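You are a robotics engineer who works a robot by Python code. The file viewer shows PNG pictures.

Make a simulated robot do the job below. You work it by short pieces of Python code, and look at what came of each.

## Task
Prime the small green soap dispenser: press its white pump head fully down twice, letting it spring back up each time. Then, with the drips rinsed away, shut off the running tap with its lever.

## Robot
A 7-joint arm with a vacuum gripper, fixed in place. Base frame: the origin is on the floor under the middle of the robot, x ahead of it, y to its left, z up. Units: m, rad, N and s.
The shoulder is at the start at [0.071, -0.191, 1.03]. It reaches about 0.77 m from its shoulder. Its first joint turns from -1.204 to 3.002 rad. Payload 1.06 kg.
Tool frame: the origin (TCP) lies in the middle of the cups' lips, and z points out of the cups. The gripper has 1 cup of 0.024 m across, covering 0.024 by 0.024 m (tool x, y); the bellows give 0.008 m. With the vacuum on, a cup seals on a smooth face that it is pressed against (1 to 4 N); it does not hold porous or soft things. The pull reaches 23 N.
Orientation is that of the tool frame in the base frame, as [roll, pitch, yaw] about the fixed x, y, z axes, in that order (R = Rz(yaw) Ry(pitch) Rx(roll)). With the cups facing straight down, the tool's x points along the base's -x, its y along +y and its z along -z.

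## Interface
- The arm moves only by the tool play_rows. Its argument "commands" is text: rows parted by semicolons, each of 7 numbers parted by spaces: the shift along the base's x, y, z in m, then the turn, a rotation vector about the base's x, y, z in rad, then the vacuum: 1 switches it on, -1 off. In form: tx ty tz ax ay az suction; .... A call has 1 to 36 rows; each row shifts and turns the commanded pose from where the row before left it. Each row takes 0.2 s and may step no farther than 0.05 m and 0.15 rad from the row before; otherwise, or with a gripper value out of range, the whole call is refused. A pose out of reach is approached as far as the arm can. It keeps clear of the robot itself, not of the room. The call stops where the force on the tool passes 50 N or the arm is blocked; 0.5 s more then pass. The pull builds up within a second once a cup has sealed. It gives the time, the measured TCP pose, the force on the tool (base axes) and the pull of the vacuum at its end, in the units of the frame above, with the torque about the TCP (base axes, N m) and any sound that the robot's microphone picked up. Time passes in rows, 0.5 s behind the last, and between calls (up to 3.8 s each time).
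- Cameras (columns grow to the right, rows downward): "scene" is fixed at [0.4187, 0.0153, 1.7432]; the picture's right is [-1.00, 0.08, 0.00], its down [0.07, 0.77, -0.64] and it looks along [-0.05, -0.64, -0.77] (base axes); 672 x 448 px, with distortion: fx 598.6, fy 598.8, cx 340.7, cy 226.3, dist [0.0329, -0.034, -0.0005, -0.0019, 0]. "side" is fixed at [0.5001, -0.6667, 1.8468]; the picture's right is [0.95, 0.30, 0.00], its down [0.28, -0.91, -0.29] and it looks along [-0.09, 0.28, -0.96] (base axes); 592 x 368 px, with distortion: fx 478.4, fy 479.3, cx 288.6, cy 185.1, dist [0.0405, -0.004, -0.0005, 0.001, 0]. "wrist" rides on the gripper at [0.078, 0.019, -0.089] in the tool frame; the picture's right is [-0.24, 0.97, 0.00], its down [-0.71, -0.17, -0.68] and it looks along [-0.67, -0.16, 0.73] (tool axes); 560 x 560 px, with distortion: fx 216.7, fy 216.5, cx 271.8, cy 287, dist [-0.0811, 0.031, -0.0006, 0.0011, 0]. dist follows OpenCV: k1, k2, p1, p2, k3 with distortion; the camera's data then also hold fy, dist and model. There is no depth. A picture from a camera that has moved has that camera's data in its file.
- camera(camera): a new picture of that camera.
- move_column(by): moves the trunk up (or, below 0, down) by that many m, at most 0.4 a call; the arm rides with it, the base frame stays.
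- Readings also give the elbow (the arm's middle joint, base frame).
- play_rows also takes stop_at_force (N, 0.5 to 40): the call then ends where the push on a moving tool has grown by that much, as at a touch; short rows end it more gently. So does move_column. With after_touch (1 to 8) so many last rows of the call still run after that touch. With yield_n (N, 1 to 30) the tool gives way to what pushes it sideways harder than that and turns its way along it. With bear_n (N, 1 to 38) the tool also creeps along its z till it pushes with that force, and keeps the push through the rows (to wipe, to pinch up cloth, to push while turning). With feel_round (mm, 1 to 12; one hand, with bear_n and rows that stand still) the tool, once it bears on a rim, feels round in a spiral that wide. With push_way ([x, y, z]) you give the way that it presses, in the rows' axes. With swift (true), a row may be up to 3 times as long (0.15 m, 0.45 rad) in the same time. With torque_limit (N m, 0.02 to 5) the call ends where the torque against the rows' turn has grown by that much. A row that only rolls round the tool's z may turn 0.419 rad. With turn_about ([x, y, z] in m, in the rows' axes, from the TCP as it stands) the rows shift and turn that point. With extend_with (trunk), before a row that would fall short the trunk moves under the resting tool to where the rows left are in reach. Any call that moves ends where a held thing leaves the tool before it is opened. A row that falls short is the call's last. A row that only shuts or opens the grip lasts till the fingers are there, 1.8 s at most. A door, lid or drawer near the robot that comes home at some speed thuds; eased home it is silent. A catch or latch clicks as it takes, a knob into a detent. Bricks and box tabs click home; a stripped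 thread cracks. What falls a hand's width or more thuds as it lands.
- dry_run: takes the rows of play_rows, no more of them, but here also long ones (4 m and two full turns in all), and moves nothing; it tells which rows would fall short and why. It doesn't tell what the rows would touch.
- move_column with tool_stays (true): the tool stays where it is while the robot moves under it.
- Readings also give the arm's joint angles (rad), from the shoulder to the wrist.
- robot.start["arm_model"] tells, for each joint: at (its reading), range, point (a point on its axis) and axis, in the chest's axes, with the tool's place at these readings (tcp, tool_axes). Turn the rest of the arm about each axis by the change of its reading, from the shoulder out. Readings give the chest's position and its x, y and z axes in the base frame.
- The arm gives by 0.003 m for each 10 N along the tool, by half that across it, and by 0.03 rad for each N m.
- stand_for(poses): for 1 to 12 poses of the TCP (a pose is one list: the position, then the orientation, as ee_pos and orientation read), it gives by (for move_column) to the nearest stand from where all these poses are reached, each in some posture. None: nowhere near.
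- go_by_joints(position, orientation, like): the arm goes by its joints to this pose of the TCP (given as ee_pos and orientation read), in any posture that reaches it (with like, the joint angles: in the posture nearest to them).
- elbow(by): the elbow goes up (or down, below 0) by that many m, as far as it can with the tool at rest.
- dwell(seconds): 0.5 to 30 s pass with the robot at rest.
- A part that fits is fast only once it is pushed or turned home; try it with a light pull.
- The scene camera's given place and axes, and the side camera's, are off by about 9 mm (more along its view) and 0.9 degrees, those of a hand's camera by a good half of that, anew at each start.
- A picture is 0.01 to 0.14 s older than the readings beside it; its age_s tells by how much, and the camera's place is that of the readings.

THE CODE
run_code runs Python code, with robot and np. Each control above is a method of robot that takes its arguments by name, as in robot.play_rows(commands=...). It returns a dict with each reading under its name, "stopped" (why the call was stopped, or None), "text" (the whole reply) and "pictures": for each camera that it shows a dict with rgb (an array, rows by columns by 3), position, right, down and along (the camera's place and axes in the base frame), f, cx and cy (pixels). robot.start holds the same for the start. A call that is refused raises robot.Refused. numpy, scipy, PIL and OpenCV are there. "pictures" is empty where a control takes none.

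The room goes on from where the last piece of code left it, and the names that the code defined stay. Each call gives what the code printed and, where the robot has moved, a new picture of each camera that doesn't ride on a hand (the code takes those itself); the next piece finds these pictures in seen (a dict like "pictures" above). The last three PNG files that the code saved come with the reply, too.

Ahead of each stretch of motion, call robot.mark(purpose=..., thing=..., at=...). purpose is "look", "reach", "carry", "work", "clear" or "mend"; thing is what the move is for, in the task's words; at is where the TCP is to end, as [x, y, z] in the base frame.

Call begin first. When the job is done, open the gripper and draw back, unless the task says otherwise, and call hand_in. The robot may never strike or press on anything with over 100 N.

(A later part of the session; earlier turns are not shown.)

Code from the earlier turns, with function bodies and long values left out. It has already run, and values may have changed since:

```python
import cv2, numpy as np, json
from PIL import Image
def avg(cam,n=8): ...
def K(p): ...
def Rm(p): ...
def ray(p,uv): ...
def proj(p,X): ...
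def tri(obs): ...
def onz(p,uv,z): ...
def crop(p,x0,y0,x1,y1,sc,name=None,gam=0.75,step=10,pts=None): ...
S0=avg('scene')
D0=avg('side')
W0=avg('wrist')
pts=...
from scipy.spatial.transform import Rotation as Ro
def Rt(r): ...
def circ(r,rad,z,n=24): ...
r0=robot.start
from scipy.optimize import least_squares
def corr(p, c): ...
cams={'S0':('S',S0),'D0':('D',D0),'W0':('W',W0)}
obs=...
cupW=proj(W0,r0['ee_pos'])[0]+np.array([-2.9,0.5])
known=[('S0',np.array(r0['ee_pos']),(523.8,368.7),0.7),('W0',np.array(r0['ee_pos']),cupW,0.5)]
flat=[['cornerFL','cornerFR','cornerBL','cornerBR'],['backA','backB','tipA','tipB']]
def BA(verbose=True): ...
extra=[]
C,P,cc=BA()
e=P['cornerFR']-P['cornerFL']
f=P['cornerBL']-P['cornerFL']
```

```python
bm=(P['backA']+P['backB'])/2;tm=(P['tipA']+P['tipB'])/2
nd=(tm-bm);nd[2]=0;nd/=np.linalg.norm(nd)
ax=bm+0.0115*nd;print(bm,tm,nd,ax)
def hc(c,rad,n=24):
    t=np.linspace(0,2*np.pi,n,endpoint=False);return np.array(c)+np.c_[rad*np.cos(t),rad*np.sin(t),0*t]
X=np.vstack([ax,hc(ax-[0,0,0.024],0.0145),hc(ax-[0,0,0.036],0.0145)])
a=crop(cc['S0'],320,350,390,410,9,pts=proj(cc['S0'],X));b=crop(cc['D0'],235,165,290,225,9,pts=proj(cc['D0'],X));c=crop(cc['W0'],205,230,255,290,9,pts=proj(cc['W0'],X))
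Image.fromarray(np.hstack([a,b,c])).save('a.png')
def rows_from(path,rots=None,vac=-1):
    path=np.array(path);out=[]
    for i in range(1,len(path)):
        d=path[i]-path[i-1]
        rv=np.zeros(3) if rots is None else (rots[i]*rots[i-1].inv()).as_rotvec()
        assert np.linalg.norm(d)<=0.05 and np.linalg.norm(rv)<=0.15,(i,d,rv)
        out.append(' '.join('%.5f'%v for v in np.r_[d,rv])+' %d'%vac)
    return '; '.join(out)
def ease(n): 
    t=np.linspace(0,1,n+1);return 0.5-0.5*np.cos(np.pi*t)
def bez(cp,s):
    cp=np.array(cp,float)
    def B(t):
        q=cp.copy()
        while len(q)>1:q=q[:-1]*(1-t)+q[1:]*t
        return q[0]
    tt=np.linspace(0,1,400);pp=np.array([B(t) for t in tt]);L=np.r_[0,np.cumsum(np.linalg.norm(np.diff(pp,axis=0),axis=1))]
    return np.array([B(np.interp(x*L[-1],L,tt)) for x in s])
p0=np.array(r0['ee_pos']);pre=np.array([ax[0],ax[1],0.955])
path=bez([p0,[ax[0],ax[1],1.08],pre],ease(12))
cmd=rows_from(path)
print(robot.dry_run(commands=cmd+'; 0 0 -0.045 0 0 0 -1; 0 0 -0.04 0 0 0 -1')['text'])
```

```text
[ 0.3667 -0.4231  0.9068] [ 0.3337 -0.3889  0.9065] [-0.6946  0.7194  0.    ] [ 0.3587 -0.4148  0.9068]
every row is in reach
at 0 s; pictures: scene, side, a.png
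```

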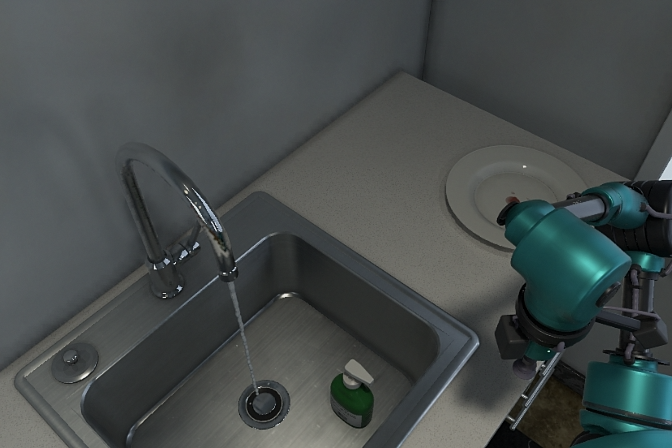

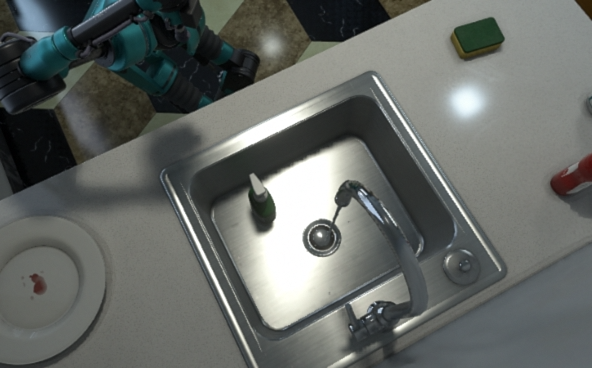

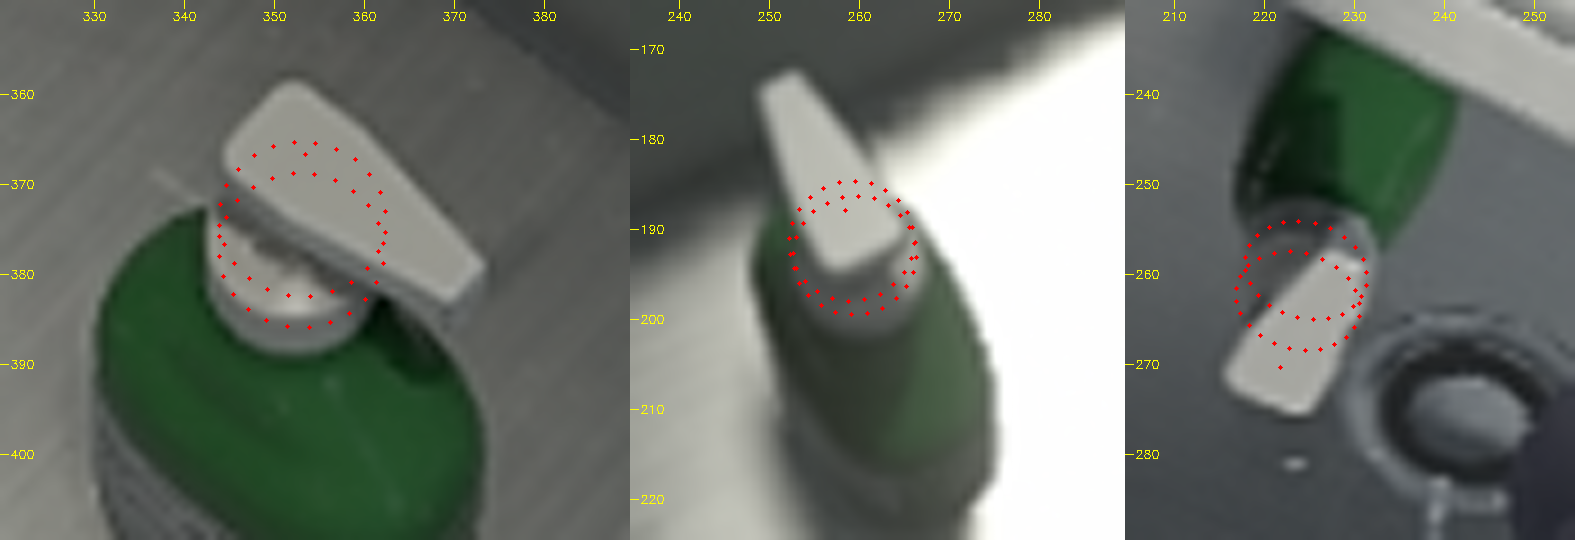

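```python
ax=bm+0.010*nd
pre=np.array([ax[0],ax[1],0.945])
path=bez([p0,[ax[0],ax[1],1.08],pre],ease(12))
robot.mark(purpose='reach',thing='white pump head of the soap dispenser',at=pre.tolist())
r1=robot.play_rows(commands=rows_from(path));print(r1['text'],pre)
S1=avg('scene');D1=avg('side');W1=avg('wrist')
crop(W1,0,0,560,560,2,'a.png',step=40)
crop(W1,210,190,330,310,8,'b.png',pts=proj(corr(W1,C['W']),[P[k] for k in flat[1]]))
```

```text
t: 2.9
ee_pos: [0.3577, -0.4168, 0.9444]
orientation: [3.142, 0.002, 3.142]
force: [-0.1, 0.1, 0.1]
ft_torque: [0.01, -0.02, 0.01]
pull: 0.0
joint angles: [0.728, 1.744, -0.023, 1.73, -1.377, 1.698, -2.988]
elbow: [0.0915, -0.4915, 1.084]
joints allow a turn about the tool's z of: [6.283, 0.0]
trunk travel left (down, up): [-0.325, 0.167]
chest position: [0.054, 0.0001, 1.041]
chest axes: [[0.8536, 0.0, -0.5209], [0.0, 1.0, 0.0], [0.5209, 0.0, 0.8536]] [ 0.3597 -0.4159  0.945 ]
at 3 s; pictures: scene, side, a.png, b.png
```

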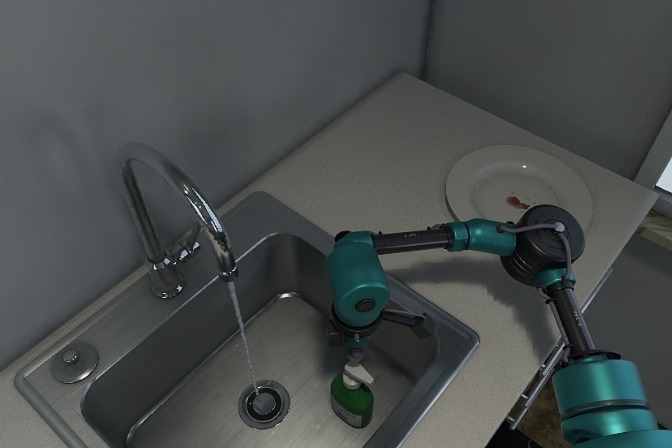

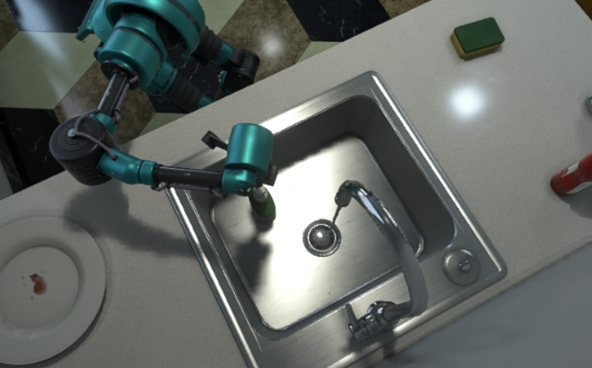

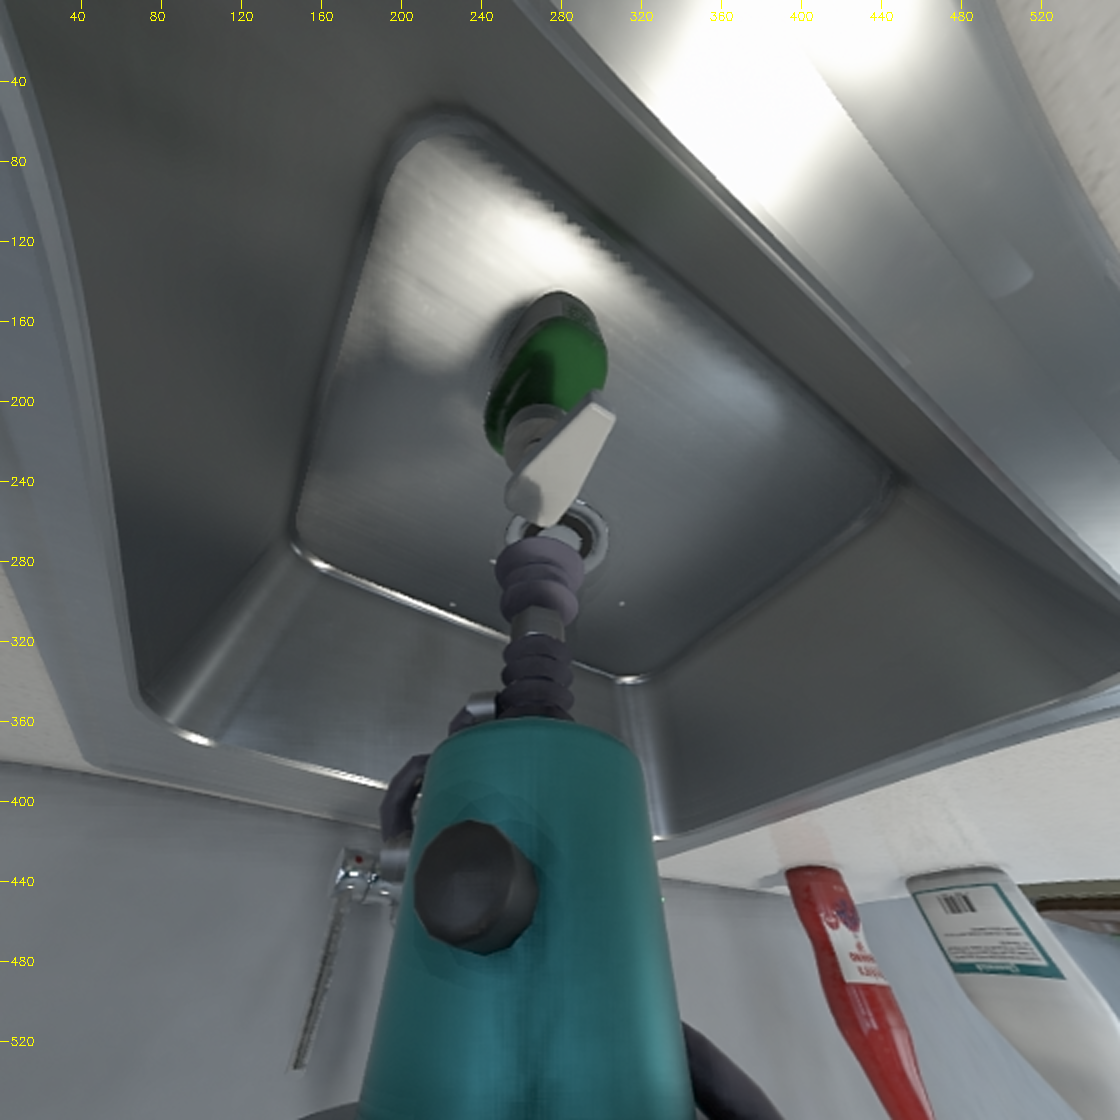

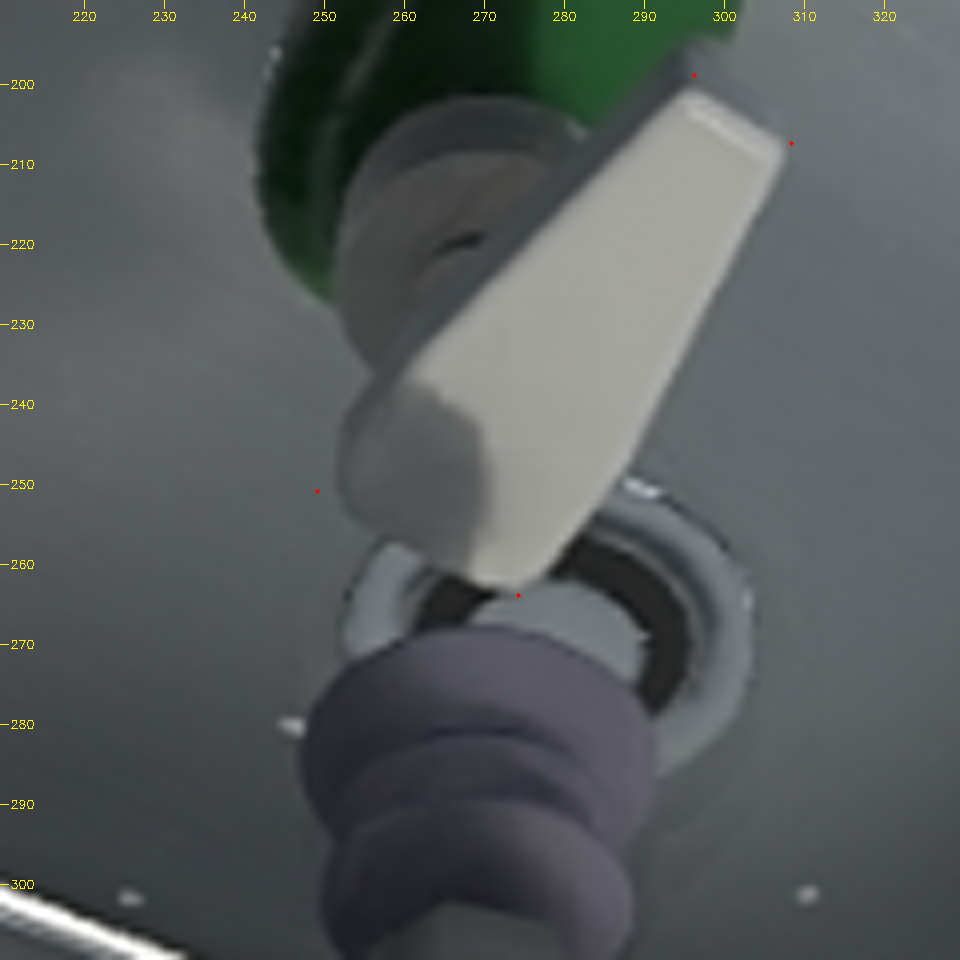

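```python
print(W1['position'],np.array(W1['position'])-np.array(W0['position'])+p0)
crop(W1,135,415,215,545,8,'a.png',pts=proj(corr(W1,C['W']),[P['levtip'],P['levroot']]))
crop(corr(S1,C['S']),320,330,390,410,10,'b.png',pts=proj(corr(S1,C['S']),circ(r1,0.012,0)))
print(proj(corr(S1,C['S']),r1['ee_pos']))
```

```text
[ 0.2789 -0.396   1.0349] [ 0.3582 -0.4149  0.9467]
[[354.3765 353.5935]]
at 3 s; pictures: a.png, b.png
```

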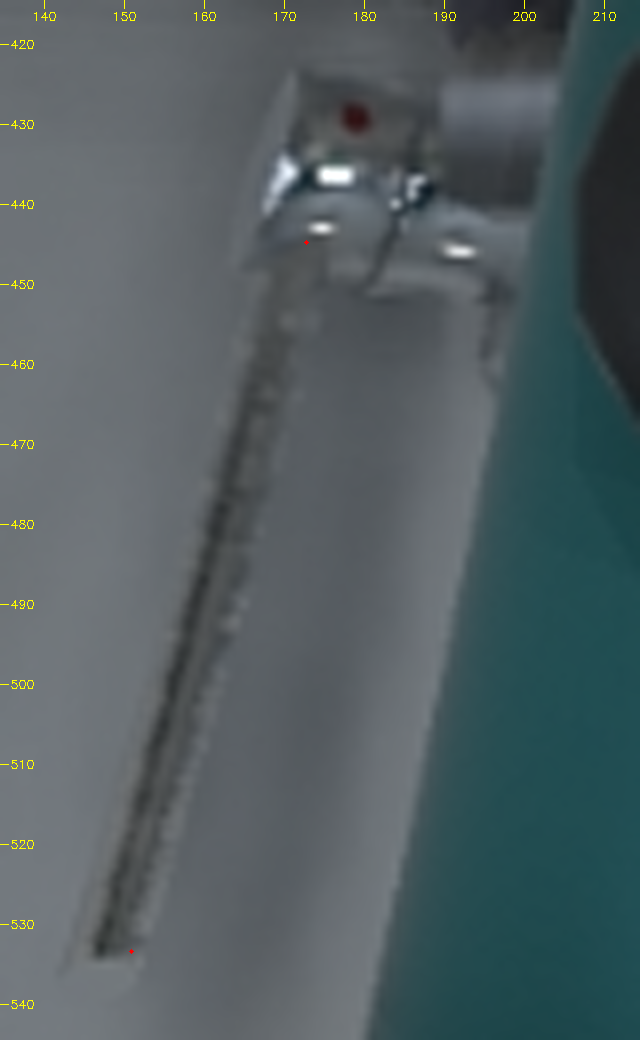

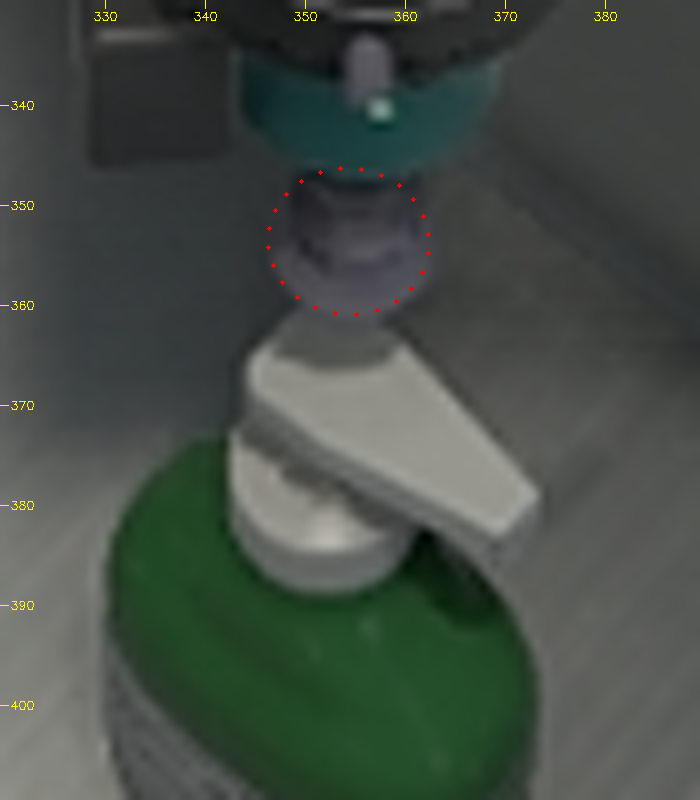

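```python
cams['W1']=('W',W1)
obs['backA']['W1']=(250.5,252,1.0);obs['backB']['W1']=(275,265,1.0);obs['tipA']['W1']=(295.3,200,0.8);obs['tipB']['W1']=(308,207.5,0.8)
obs['levtip']['W1']=(147,535.5,1.0);obs['levroot']['W1']=(172,445.5,1.5)
obs['cornerBL']['W1']=(43,382,2)
known.append(('S0',np.array([0.359,-0.416,0.945]),(354.4,353.6),0.8))
C,P,cc=BA()
def R_(d,rv=(0,0,0)): return ' '.join('%.5f'%v for v in list(d)+list(rv))+' -1'
rows=[R_((0,0,-0.005))]*8+[R_((0,0,-0.003))]*6+[R_((0,0,-0.002))]*11
robot.mark(purpose='work',thing='white pump head of the soap dispenser (first press)',at=[ax[0],ax[1],0.88])
r2=robot.play_rows(commands='; '.join(rows),stop_at_force=18);print(r2['text'])
S2=avg('scene',4);W2=avg('wrist',4)
crop(W2,190,130,370,330,5,'a.png')
crop(S2,320,340,400,440,9,'b.png')
```

```text
cost 17.333636061731383 {'S': array([ 0.0029, -0.0095, -0.0008,  0.0061,  0.0009,  0.003 ]), 'D': array([-0.0006,  0.0023,  0.003 ,  0.001 ,  0.0027,  0.0033]), 'W': array([ 0.0019, -0.0007,  0.0011, -0.0039, -0.0022, -0.0062])}
backA [ 0.3603 -0.4305  0.9065] [0.0011 0.0007 0.0015] {'S0': [-0.1, 0.2], 'D0': [0.2, -0.4], 'W0': [-0.0, 0.2], 'W1': [-0.9, -0.2]}
backB [ 0.375  -0.4159  0.9073] [0.0011 0.0007 0.0015] {'S0': [-0.2, 0.6], 'D0': [0.1, -0.0], 'W0': [-0.4, -0.0], 'W1': [-0.5, -0.2]}
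tipA [ 0.3312 -0.3928  0.9063] [0.001  0.0006 0.0015] {'S0': [-0.2, -0.3], 'D0': [0.2, -0.0], 'W0': [-0.4, -0.1], 'W1': [0.4, -0.2]}
tipB [ 0.3379 -0.3863  0.906 ] [0.001  0.0006 0.0015] {'S0': [0.3, -0.1], 'D0': [-0.1, 0.2], 'W0': [0.1, 0.2], 'W1': [0.2, 0.2]}
drain [ 0.5129 -0.4415  0.7403] [0.0022 0.0018 0.0044] {'S0': [-0.3, -0.3], 'D0': [-0.4, -0.1], 'W0': [0.5, -0.3]}
levtip [ 0.578  -0.5995  1.058 ] [0.002  0.0016 0.0013] {'S0': [1.4, -1.2], 'D0': [0.1, 0.8], 'W0': [0.6, 0.1], 'W1': [1.1, 0.1]}
levroot [ 0.6083 -0.6225  0.9767] [0.0022 0.0019 0.002 ] {'S0': [0.3, 0.5], 'D0': [-0.1, 0.4], 'W0': [0.1, 0.8], 'W1': [0.0, -0.0]}
tapbase [ 0.657  -0.5876  0.9191] [0.0025 0.0022 0.0032] {'S0': [-0.3, 0.7], 'D0': [-0.6, 0.2], 'W0': [-0.6, 0.8]}
cornerFL [ 0.1575 -0.4411  0.9106] [0.0016 0.0019 0.0026] {'S0': [0.3, -2.3], 'D0': [0.8, 0.2], 'W0': [1.7, -1.1]}
cornerFR [ 0.5206 -0.0854  0.9105] [0.0036 0.003  0.0027] {'D0': [-0.2, -0.2], 'W0': [-0.1, 0.5]}
cornerBL [ 0.5036 -0.7989  0.9108] [0.003  0.0044 0.0026] {'S0': [0.0, -0.6], 'W0': [-0.7, 0.0], 'W1': [1.2, -1.6]}
cornerBR [ 0.8673 -0.4374  0.9103] [0.0035 0.0027 0.0027] {'S0': [0.0, -1.2], 'D0': [0.6, -1.4]}
knob [ 0.7795 -0.455   0.9412] [0.003  0.0023 0.004 ] {'S0': [-0.2, -0.0], 'D0': [-0.3, -0.0]}
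outlet [ 0.5209 -0.451   1.114 ] [0.0021 0.0021 0.0037] {'S0': [-0.6, 0.1], 'D0': [-0.7, -0.1]}
t: 7.7
ee_pos: [0.359, -0.4148, 0.8866]
orientation: [-3.14, 0.008, -3.141]
force: [0.4, 0.5, 11.1]
ft_torque: [0.0, 0.0, -0.04]
pull: 0.1
joint angles: [0.824, 1.7, -0.262, 1.77, -1.449, 1.557, -2.976]
elbow: [0.0882, -0.4891, 1.0667]
joints allow a turn about the tool's z of: [6.283, 0.0]
trunk travel left (down, up): [-0.325, 0.167]
chest position: [0.0537, 0.0006, 1.041]
chest axes: [[0.8538, -0.0002, -0.5206], [0.0, 1.0, -0.0005], [0.5206, 0.0004, 0.8538]]
stopped in row 21: the force on the tool changed by as much as was asked; the commanded pose now lies on the row's line, as far along as the tool got
at 8 s; pictures: scene, side, a.png, b.png
```

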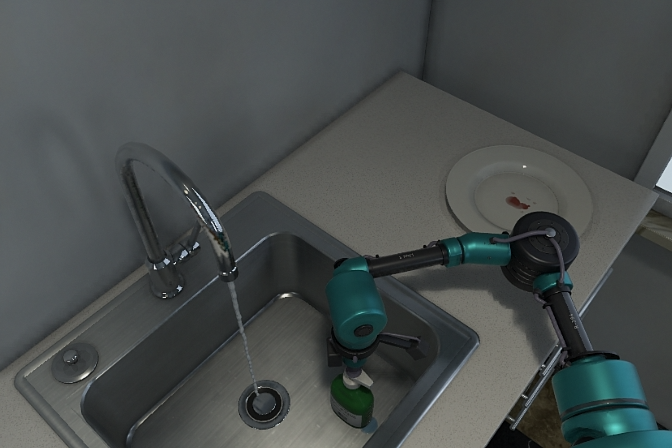

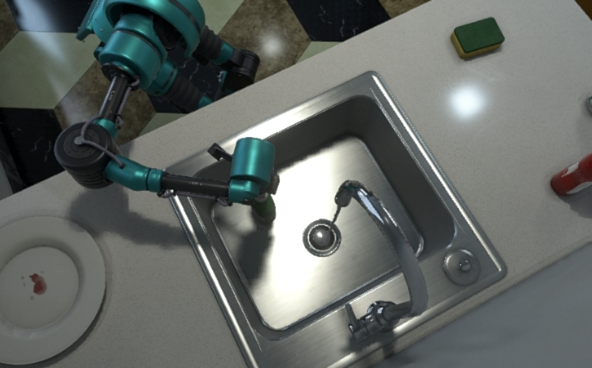

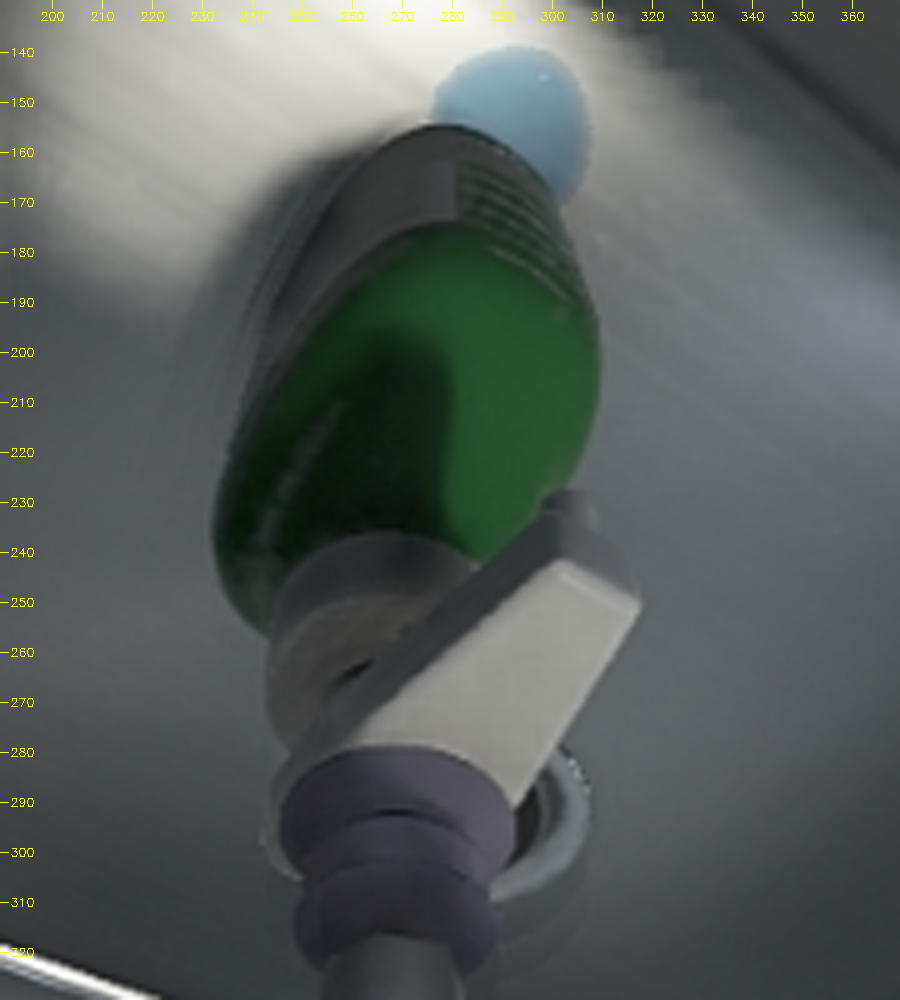

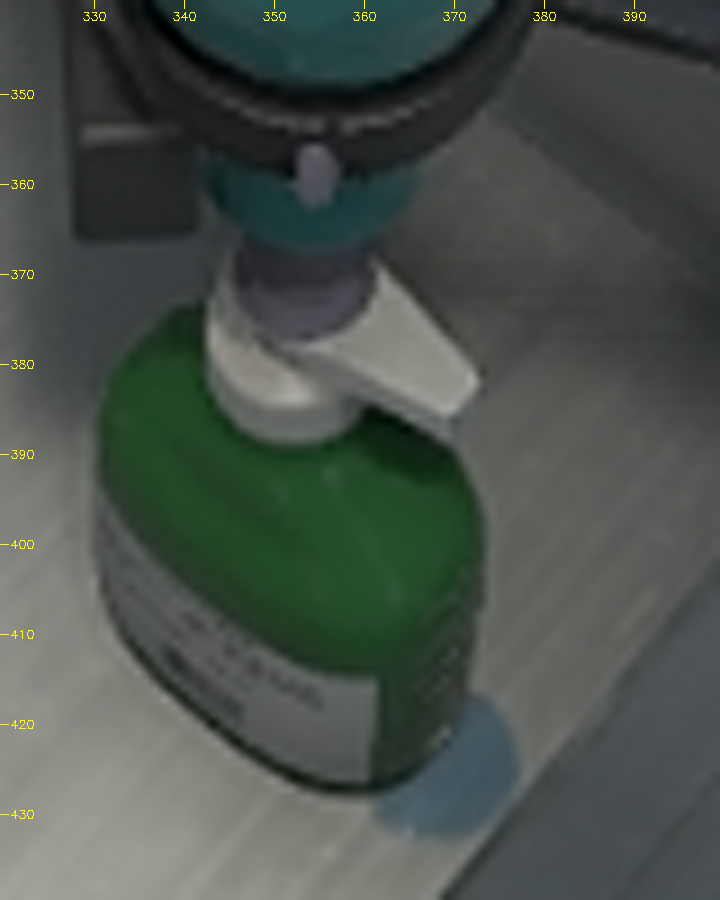

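```python
r3=robot.play_rows(commands='; '.join([R_((0,0,-0.002))]*3));print(r3['text'])
S3=avg('scene',4);W3=avg('wrist',4)
print(W2['position'],W3['position'])
a=crop(W2,220,200,330,320,7);b=crop(W3,220,200,330,320,7)
Image.fromarray(np.hstack([a,b])).save('a.png')
Image.fromarray(np.hstack([crop(q,330,350,385,440,9) for q in (S1,S2,S3)])).save('b.png')
```

```text
t: 9.3
ee_pos: [0.3588, -0.416, 0.8828]
orientation: [-3.14, 0.009, -3.141]
force: [1.7, 0.1, 17.7]
ft_torque: [0.02, -0.01, 0.0]
pull: 0.1
joint angles: [0.824, 1.7, -0.274, 1.772, -1.45, 1.541, -2.976]
elbow: [0.0879, -0.492, 1.0675]
joints allow a turn about the tool's z of: [6.283, 0.0]
trunk travel left (down, up): [-0.325, 0.167]
chest position: [0.0533, 0.0001, 1.0421]
chest axes: [[0.854, -0.0003, -0.5203], [0.0, 1.0, -0.0005], [0.5203, 0.0005, 0.854]]
[ 0.2801 -0.3973  0.9755] [ 0.2813 -0.3956  0.9721]
at 11 s; pictures: scene, side, a.png, b.png
```

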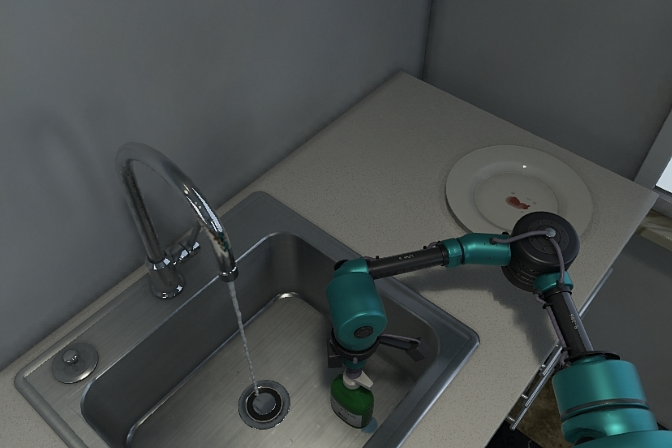

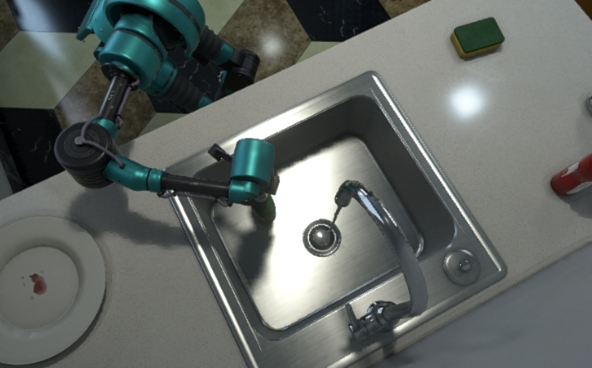

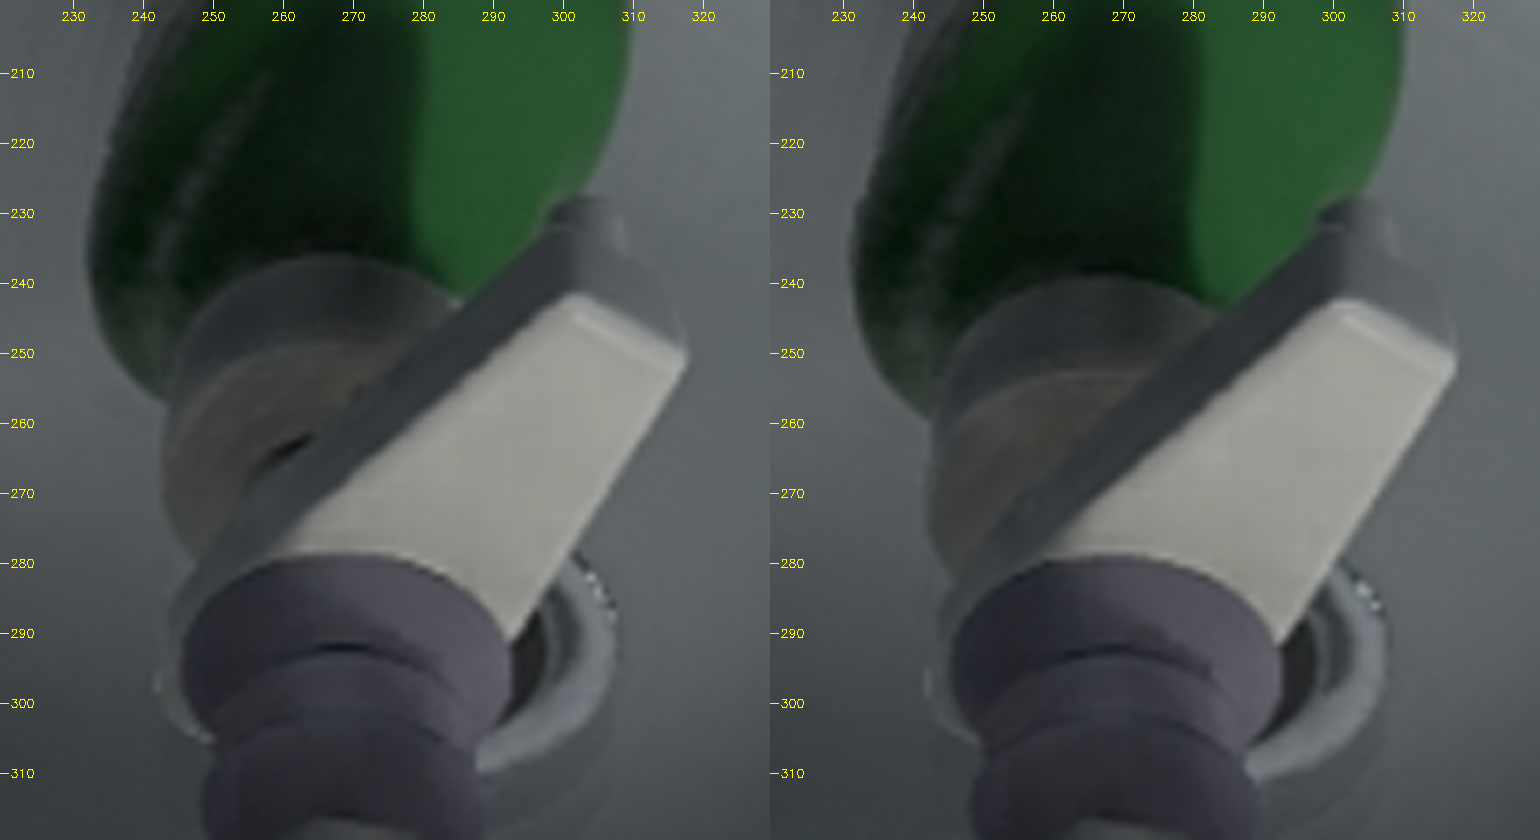

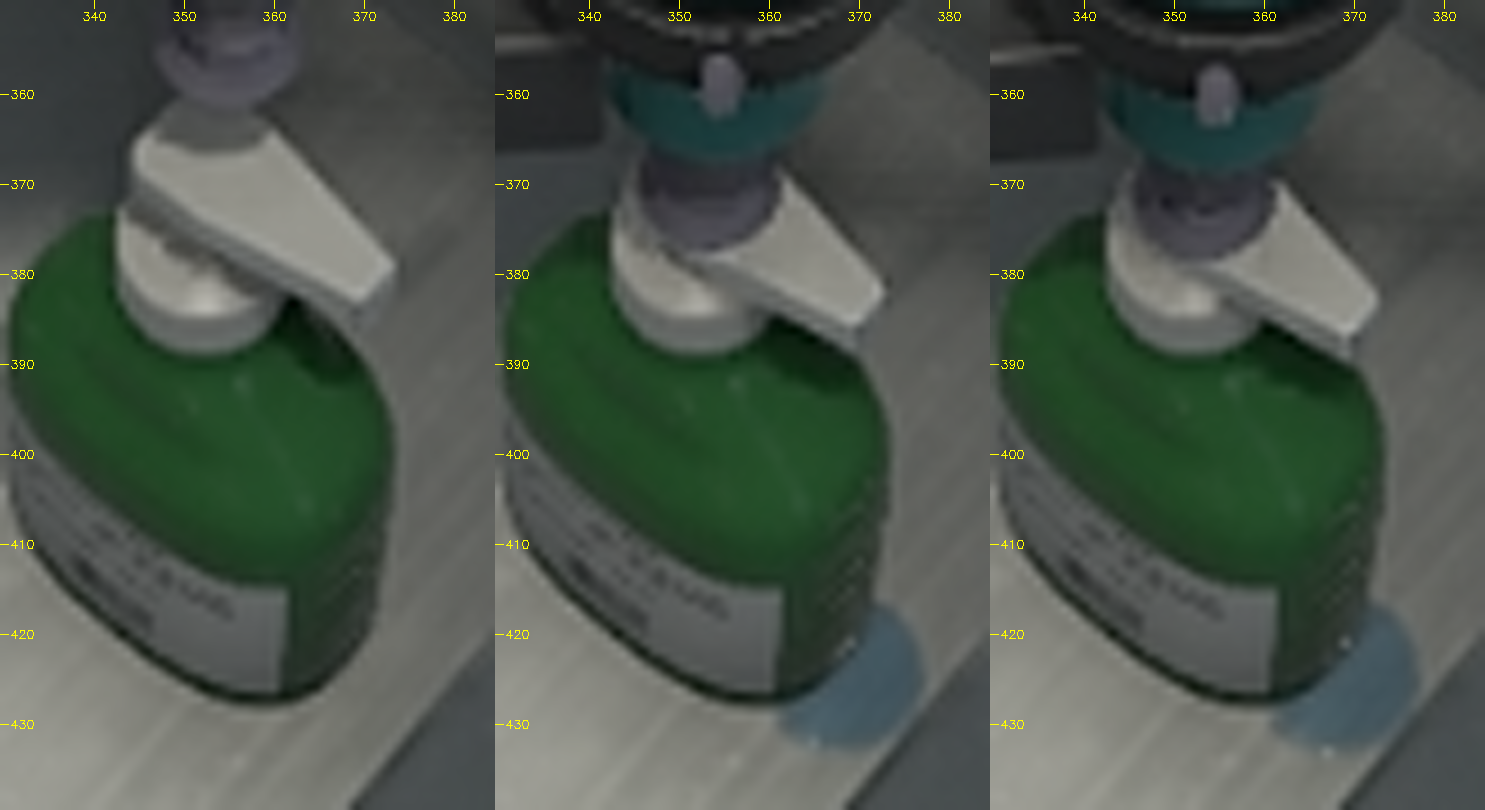

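```python
r4=robot.play_rows(commands='; '.join([R_((0,0,-0.0015))]*2));print(r4['text'])
S4=avg('scene',4);W4=avg('wrist',4)
print(W3['position'],W4['position'])
a=crop(W3,220,200,330,320,7);b=crop(W4,220,200,330,320,7)
Image.fromarray(np.hstack([a,b])).save('a.png')
for q in (W2,W3,W4): print(np.round(q['rgb'][232:260,264:268].mean((1,2))).astype(int))
```

```text
t: 11.7
ee_pos: [0.3587, -0.4158, 0.8826]
orientation: [3.142, 0.01, -3.141]
force: [2.3, -2.0, 21.4]
ft_torque: [0.04, 0.02, -0.01]
pull: 0.0
joint angles: [0.824, 1.702, -0.278, 1.773, -1.449, 1.538, -2.978]
elbow: [0.0889, -0.4897, 1.0689]
joints allow a turn about the tool's z of: [6.283, 0.0]
trunk travel left (down, up): [-0.325, 0.167]
chest position: [0.0531, 0.0003, 1.0421]
chest axes: [[0.854, -0.0004, -0.5202], [0.0, 1.0, -0.0007], [0.5202, 0.0006, 0.854]]
[ 0.2813 -0.3956  0.9721] [ 0.2812 -0.3954  0.9718]
[ 5  6  6  7 18 24 22 22 22 22 22 22 21 23 26 28 31 40 39 40 39 39 37 38
 39 39 36 36]
[ 8  7  6  6  7  7  5 15 25 25 25 25 24 26 26 25 26 27 30 32 35 43 37 40
 39 39 38 38]
[ 8  7  6  6  7  6  4 15 25 25 25 24 24 25 25 25 25 25 29 31 33 45 39 41
 40 40 39 39]
at 12 s; pictures: scene, side, a.png
```

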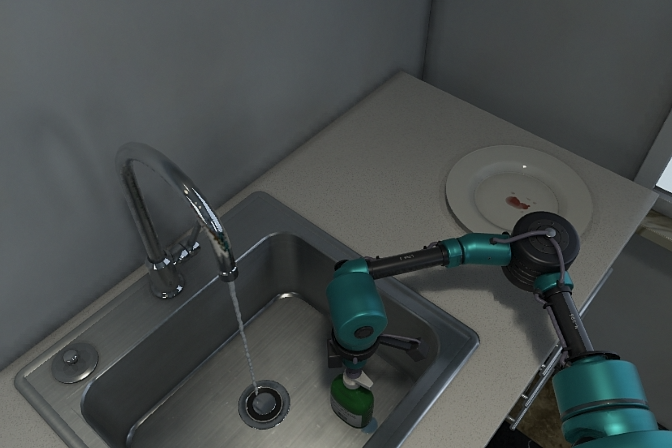

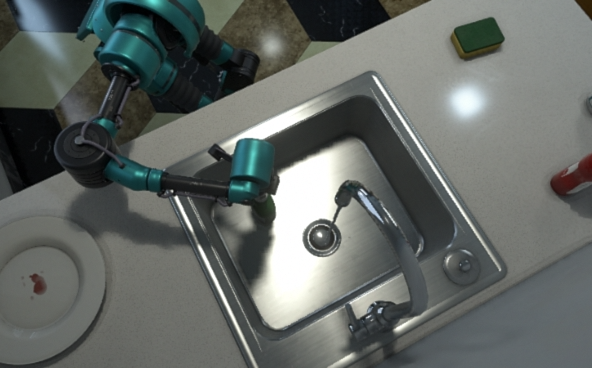

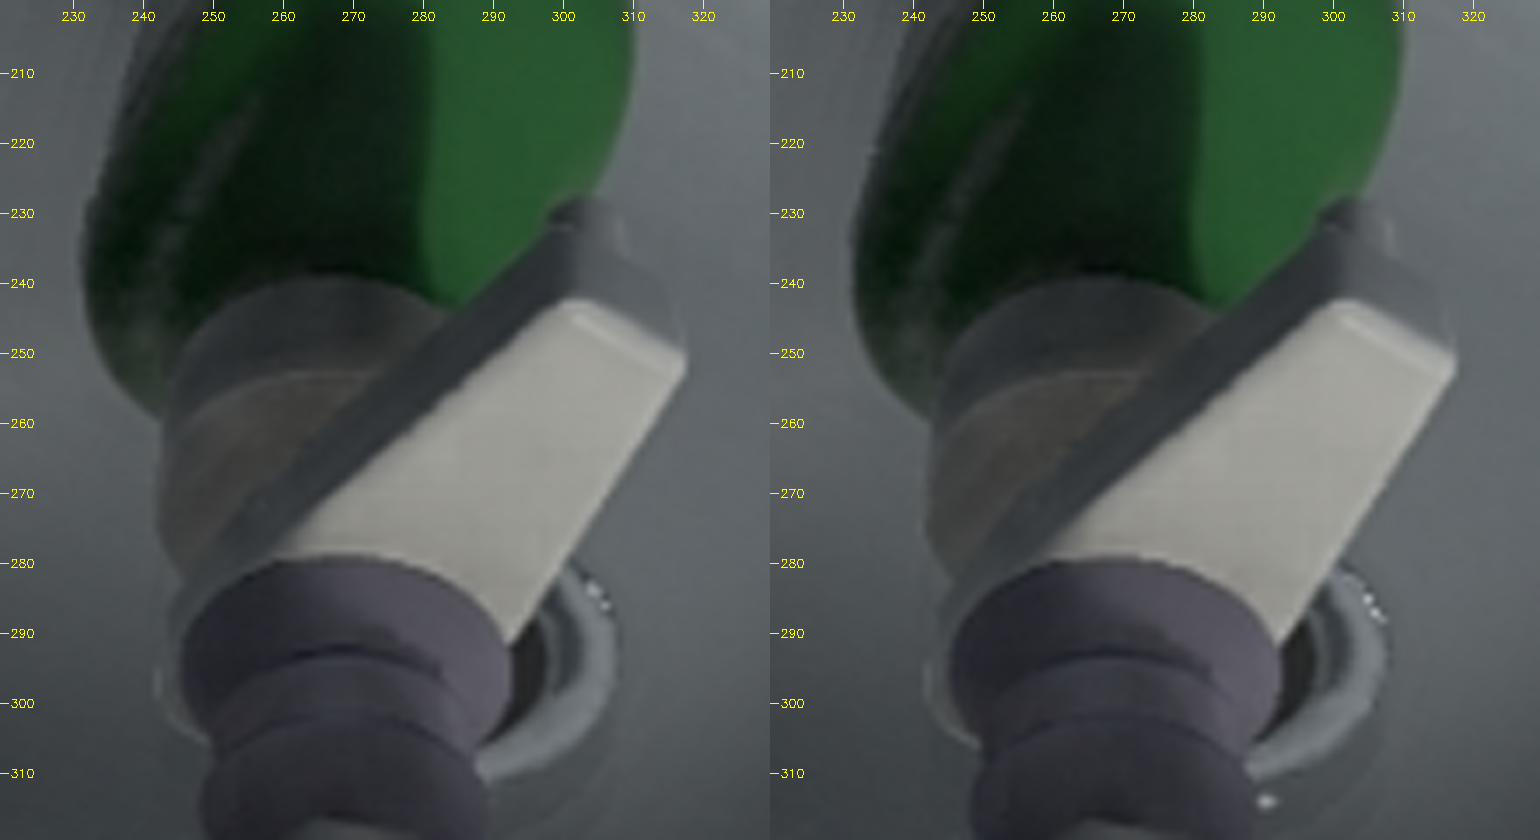

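```python
robot.mark(purpose='work',thing='white pump head of the soap dispenser (let it spring back)',at=[ax[0],ax[1],0.916])
e=np.diff(ease(6))*0.045
r5=robot.play_rows(commands='; '.join(R_((0,0,d)) for d in e));print(r5['text'])
S5=avg('scene',4);W5=avg('wrist',4)
crop(W5,190,110,370,330,5,'a.png',pts=proj(corr(W5,C['W']),[P[k] for k in flat[1]]))
Image.fromarray(np.hstack([crop(q,330,350,385,440,9) for q in (S1,S4,S5)])).save('b.png')
```

```text
t: 13.4
ee_pos: [0.3589, -0.4145, 0.9175]
orientation: [-3.139, 0.001, -3.141]
force: [1.0, 0.7, -0.5]
ft_torque: [0.0, -0.02, 0.01]
pull: 0.0
joint angles: [0.773, 1.719, -0.124, 1.752, -1.41, 1.642, -2.981]
elbow: [0.0903, -0.4876, 1.0789]
joints allow a turn about the tool's z of: [6.283, 0.0]
trunk travel left (down, up): [-0.325, 0.167]
chest position: [0.0552, -0.0002, 1.0395]
chest axes: [[0.8527, 0.0, -0.5224], [0.0, 1.0, 0.0], [0.5224, 0.0, 0.8527]]
at 14 s; pictures: scene, side, a.png, b.png
```

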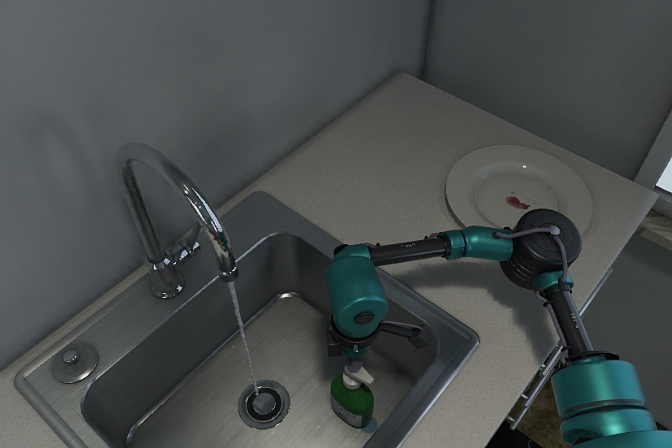

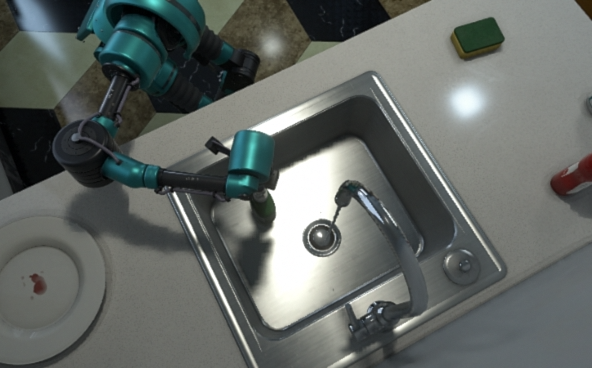

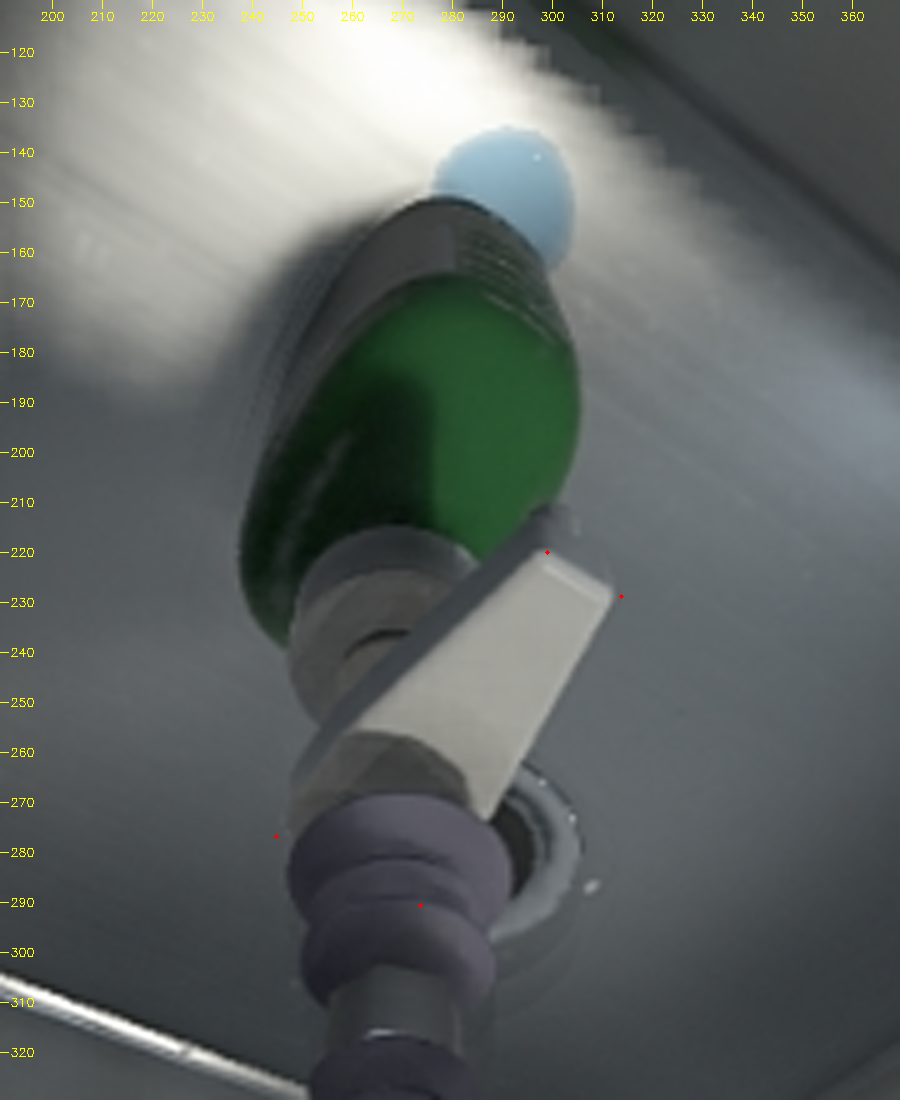

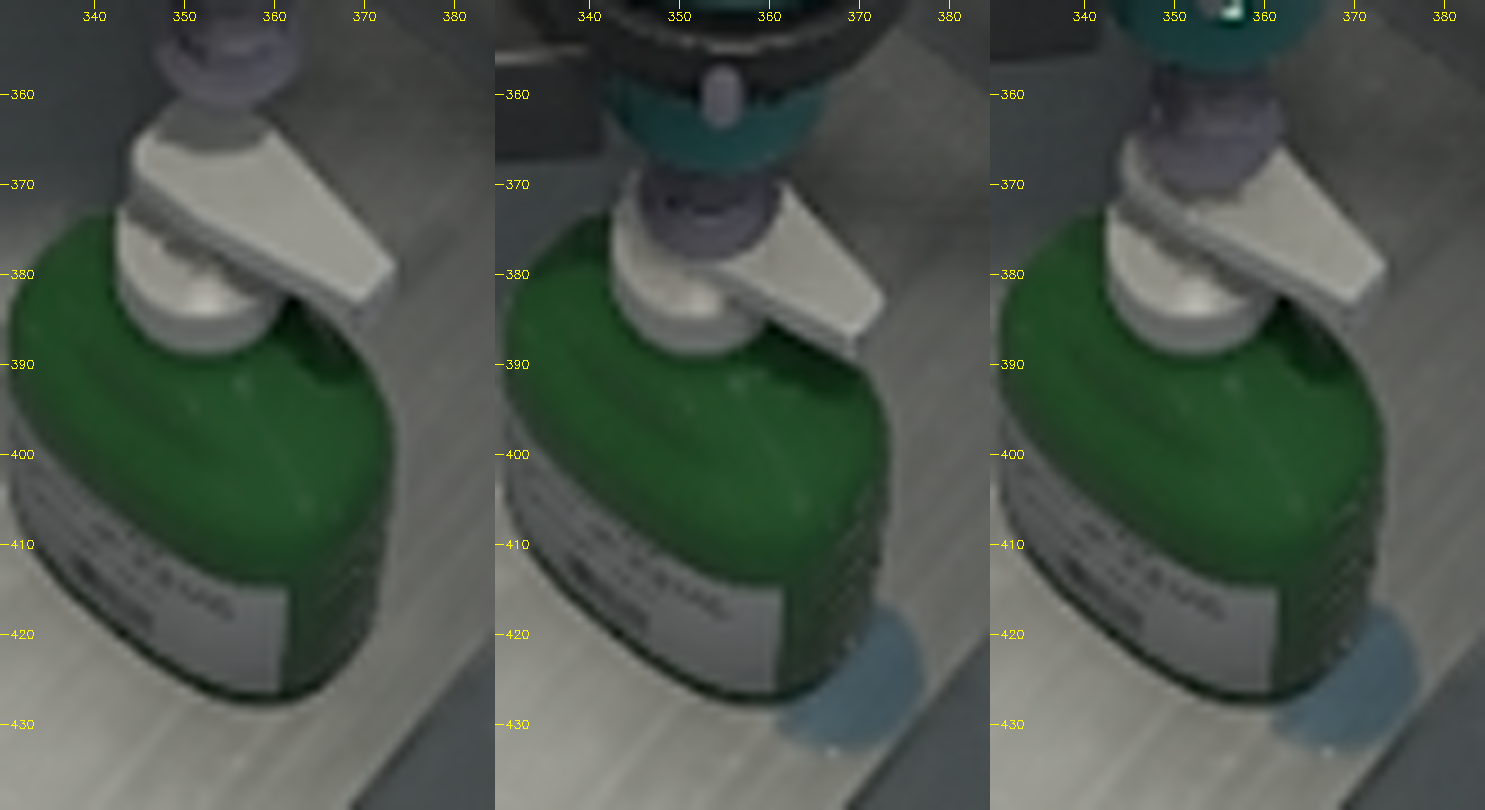

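```python
robot.mark(purpose='work',thing='white pump head of the soap dispenser (second press)',at=[ax[0],ax[1],0.882])
e=np.diff(ease(10))*0.046
r6=robot.play_rows(commands='; '.join(R_((0,0,-d)) for d in e));print(r6['text'])
S6=avg('scene',4);W6=avg('wrist',4)
Image.fromarray(np.hstack([crop(q,220,120,330,320,5) for q in (W4,W6)])).save('a.png')
for q in (W4,W6): print(np.round(q['rgb'][232:260,264:268].mean((1,2))).astype(int))
Image.fromarray(np.hstack([crop(q,330,350,385,440,9) for q in (S4,S6)])).save('b.png')
```

```text
t: 15.7
ee_pos: [0.3596, -0.4152, 0.8833]
orientation: [-3.139, 0.013, 3.141]
force: [1.1, 0.2, 23.9]
ft_torque: [-0.04, 0.01, 0.02]
pull: 0.1
joint angles: [0.824, 1.716, -0.284, 1.773, -1.438, 1.525, -2.981]
elbow: [0.0866, -0.4892, 1.0729]
joints allow a turn about the tool's z of: [6.283, 0.0]
trunk travel left (down, up): [-0.325, 0.167]
chest position: [0.0532, 0.0007, 1.041]
chest axes: [[0.8533, -0.0006, -0.5214], [0.0, 1.0, -0.0011], [0.5214, 0.001, 0.8533]]
[ 8  7  6  6  7  6  4 15 25 25 25 24 24 25 25 25 25 25 29 31 33 45 39 41
 40 40 39 39]
[ 8  8  7  6  7  8  8 10 17 19 20 21 21 22 23 24 24 24 25 26 30 42 39 39
 39 38 38 39]
at 16 s; pictures: scene, side, a.png, b.png
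```

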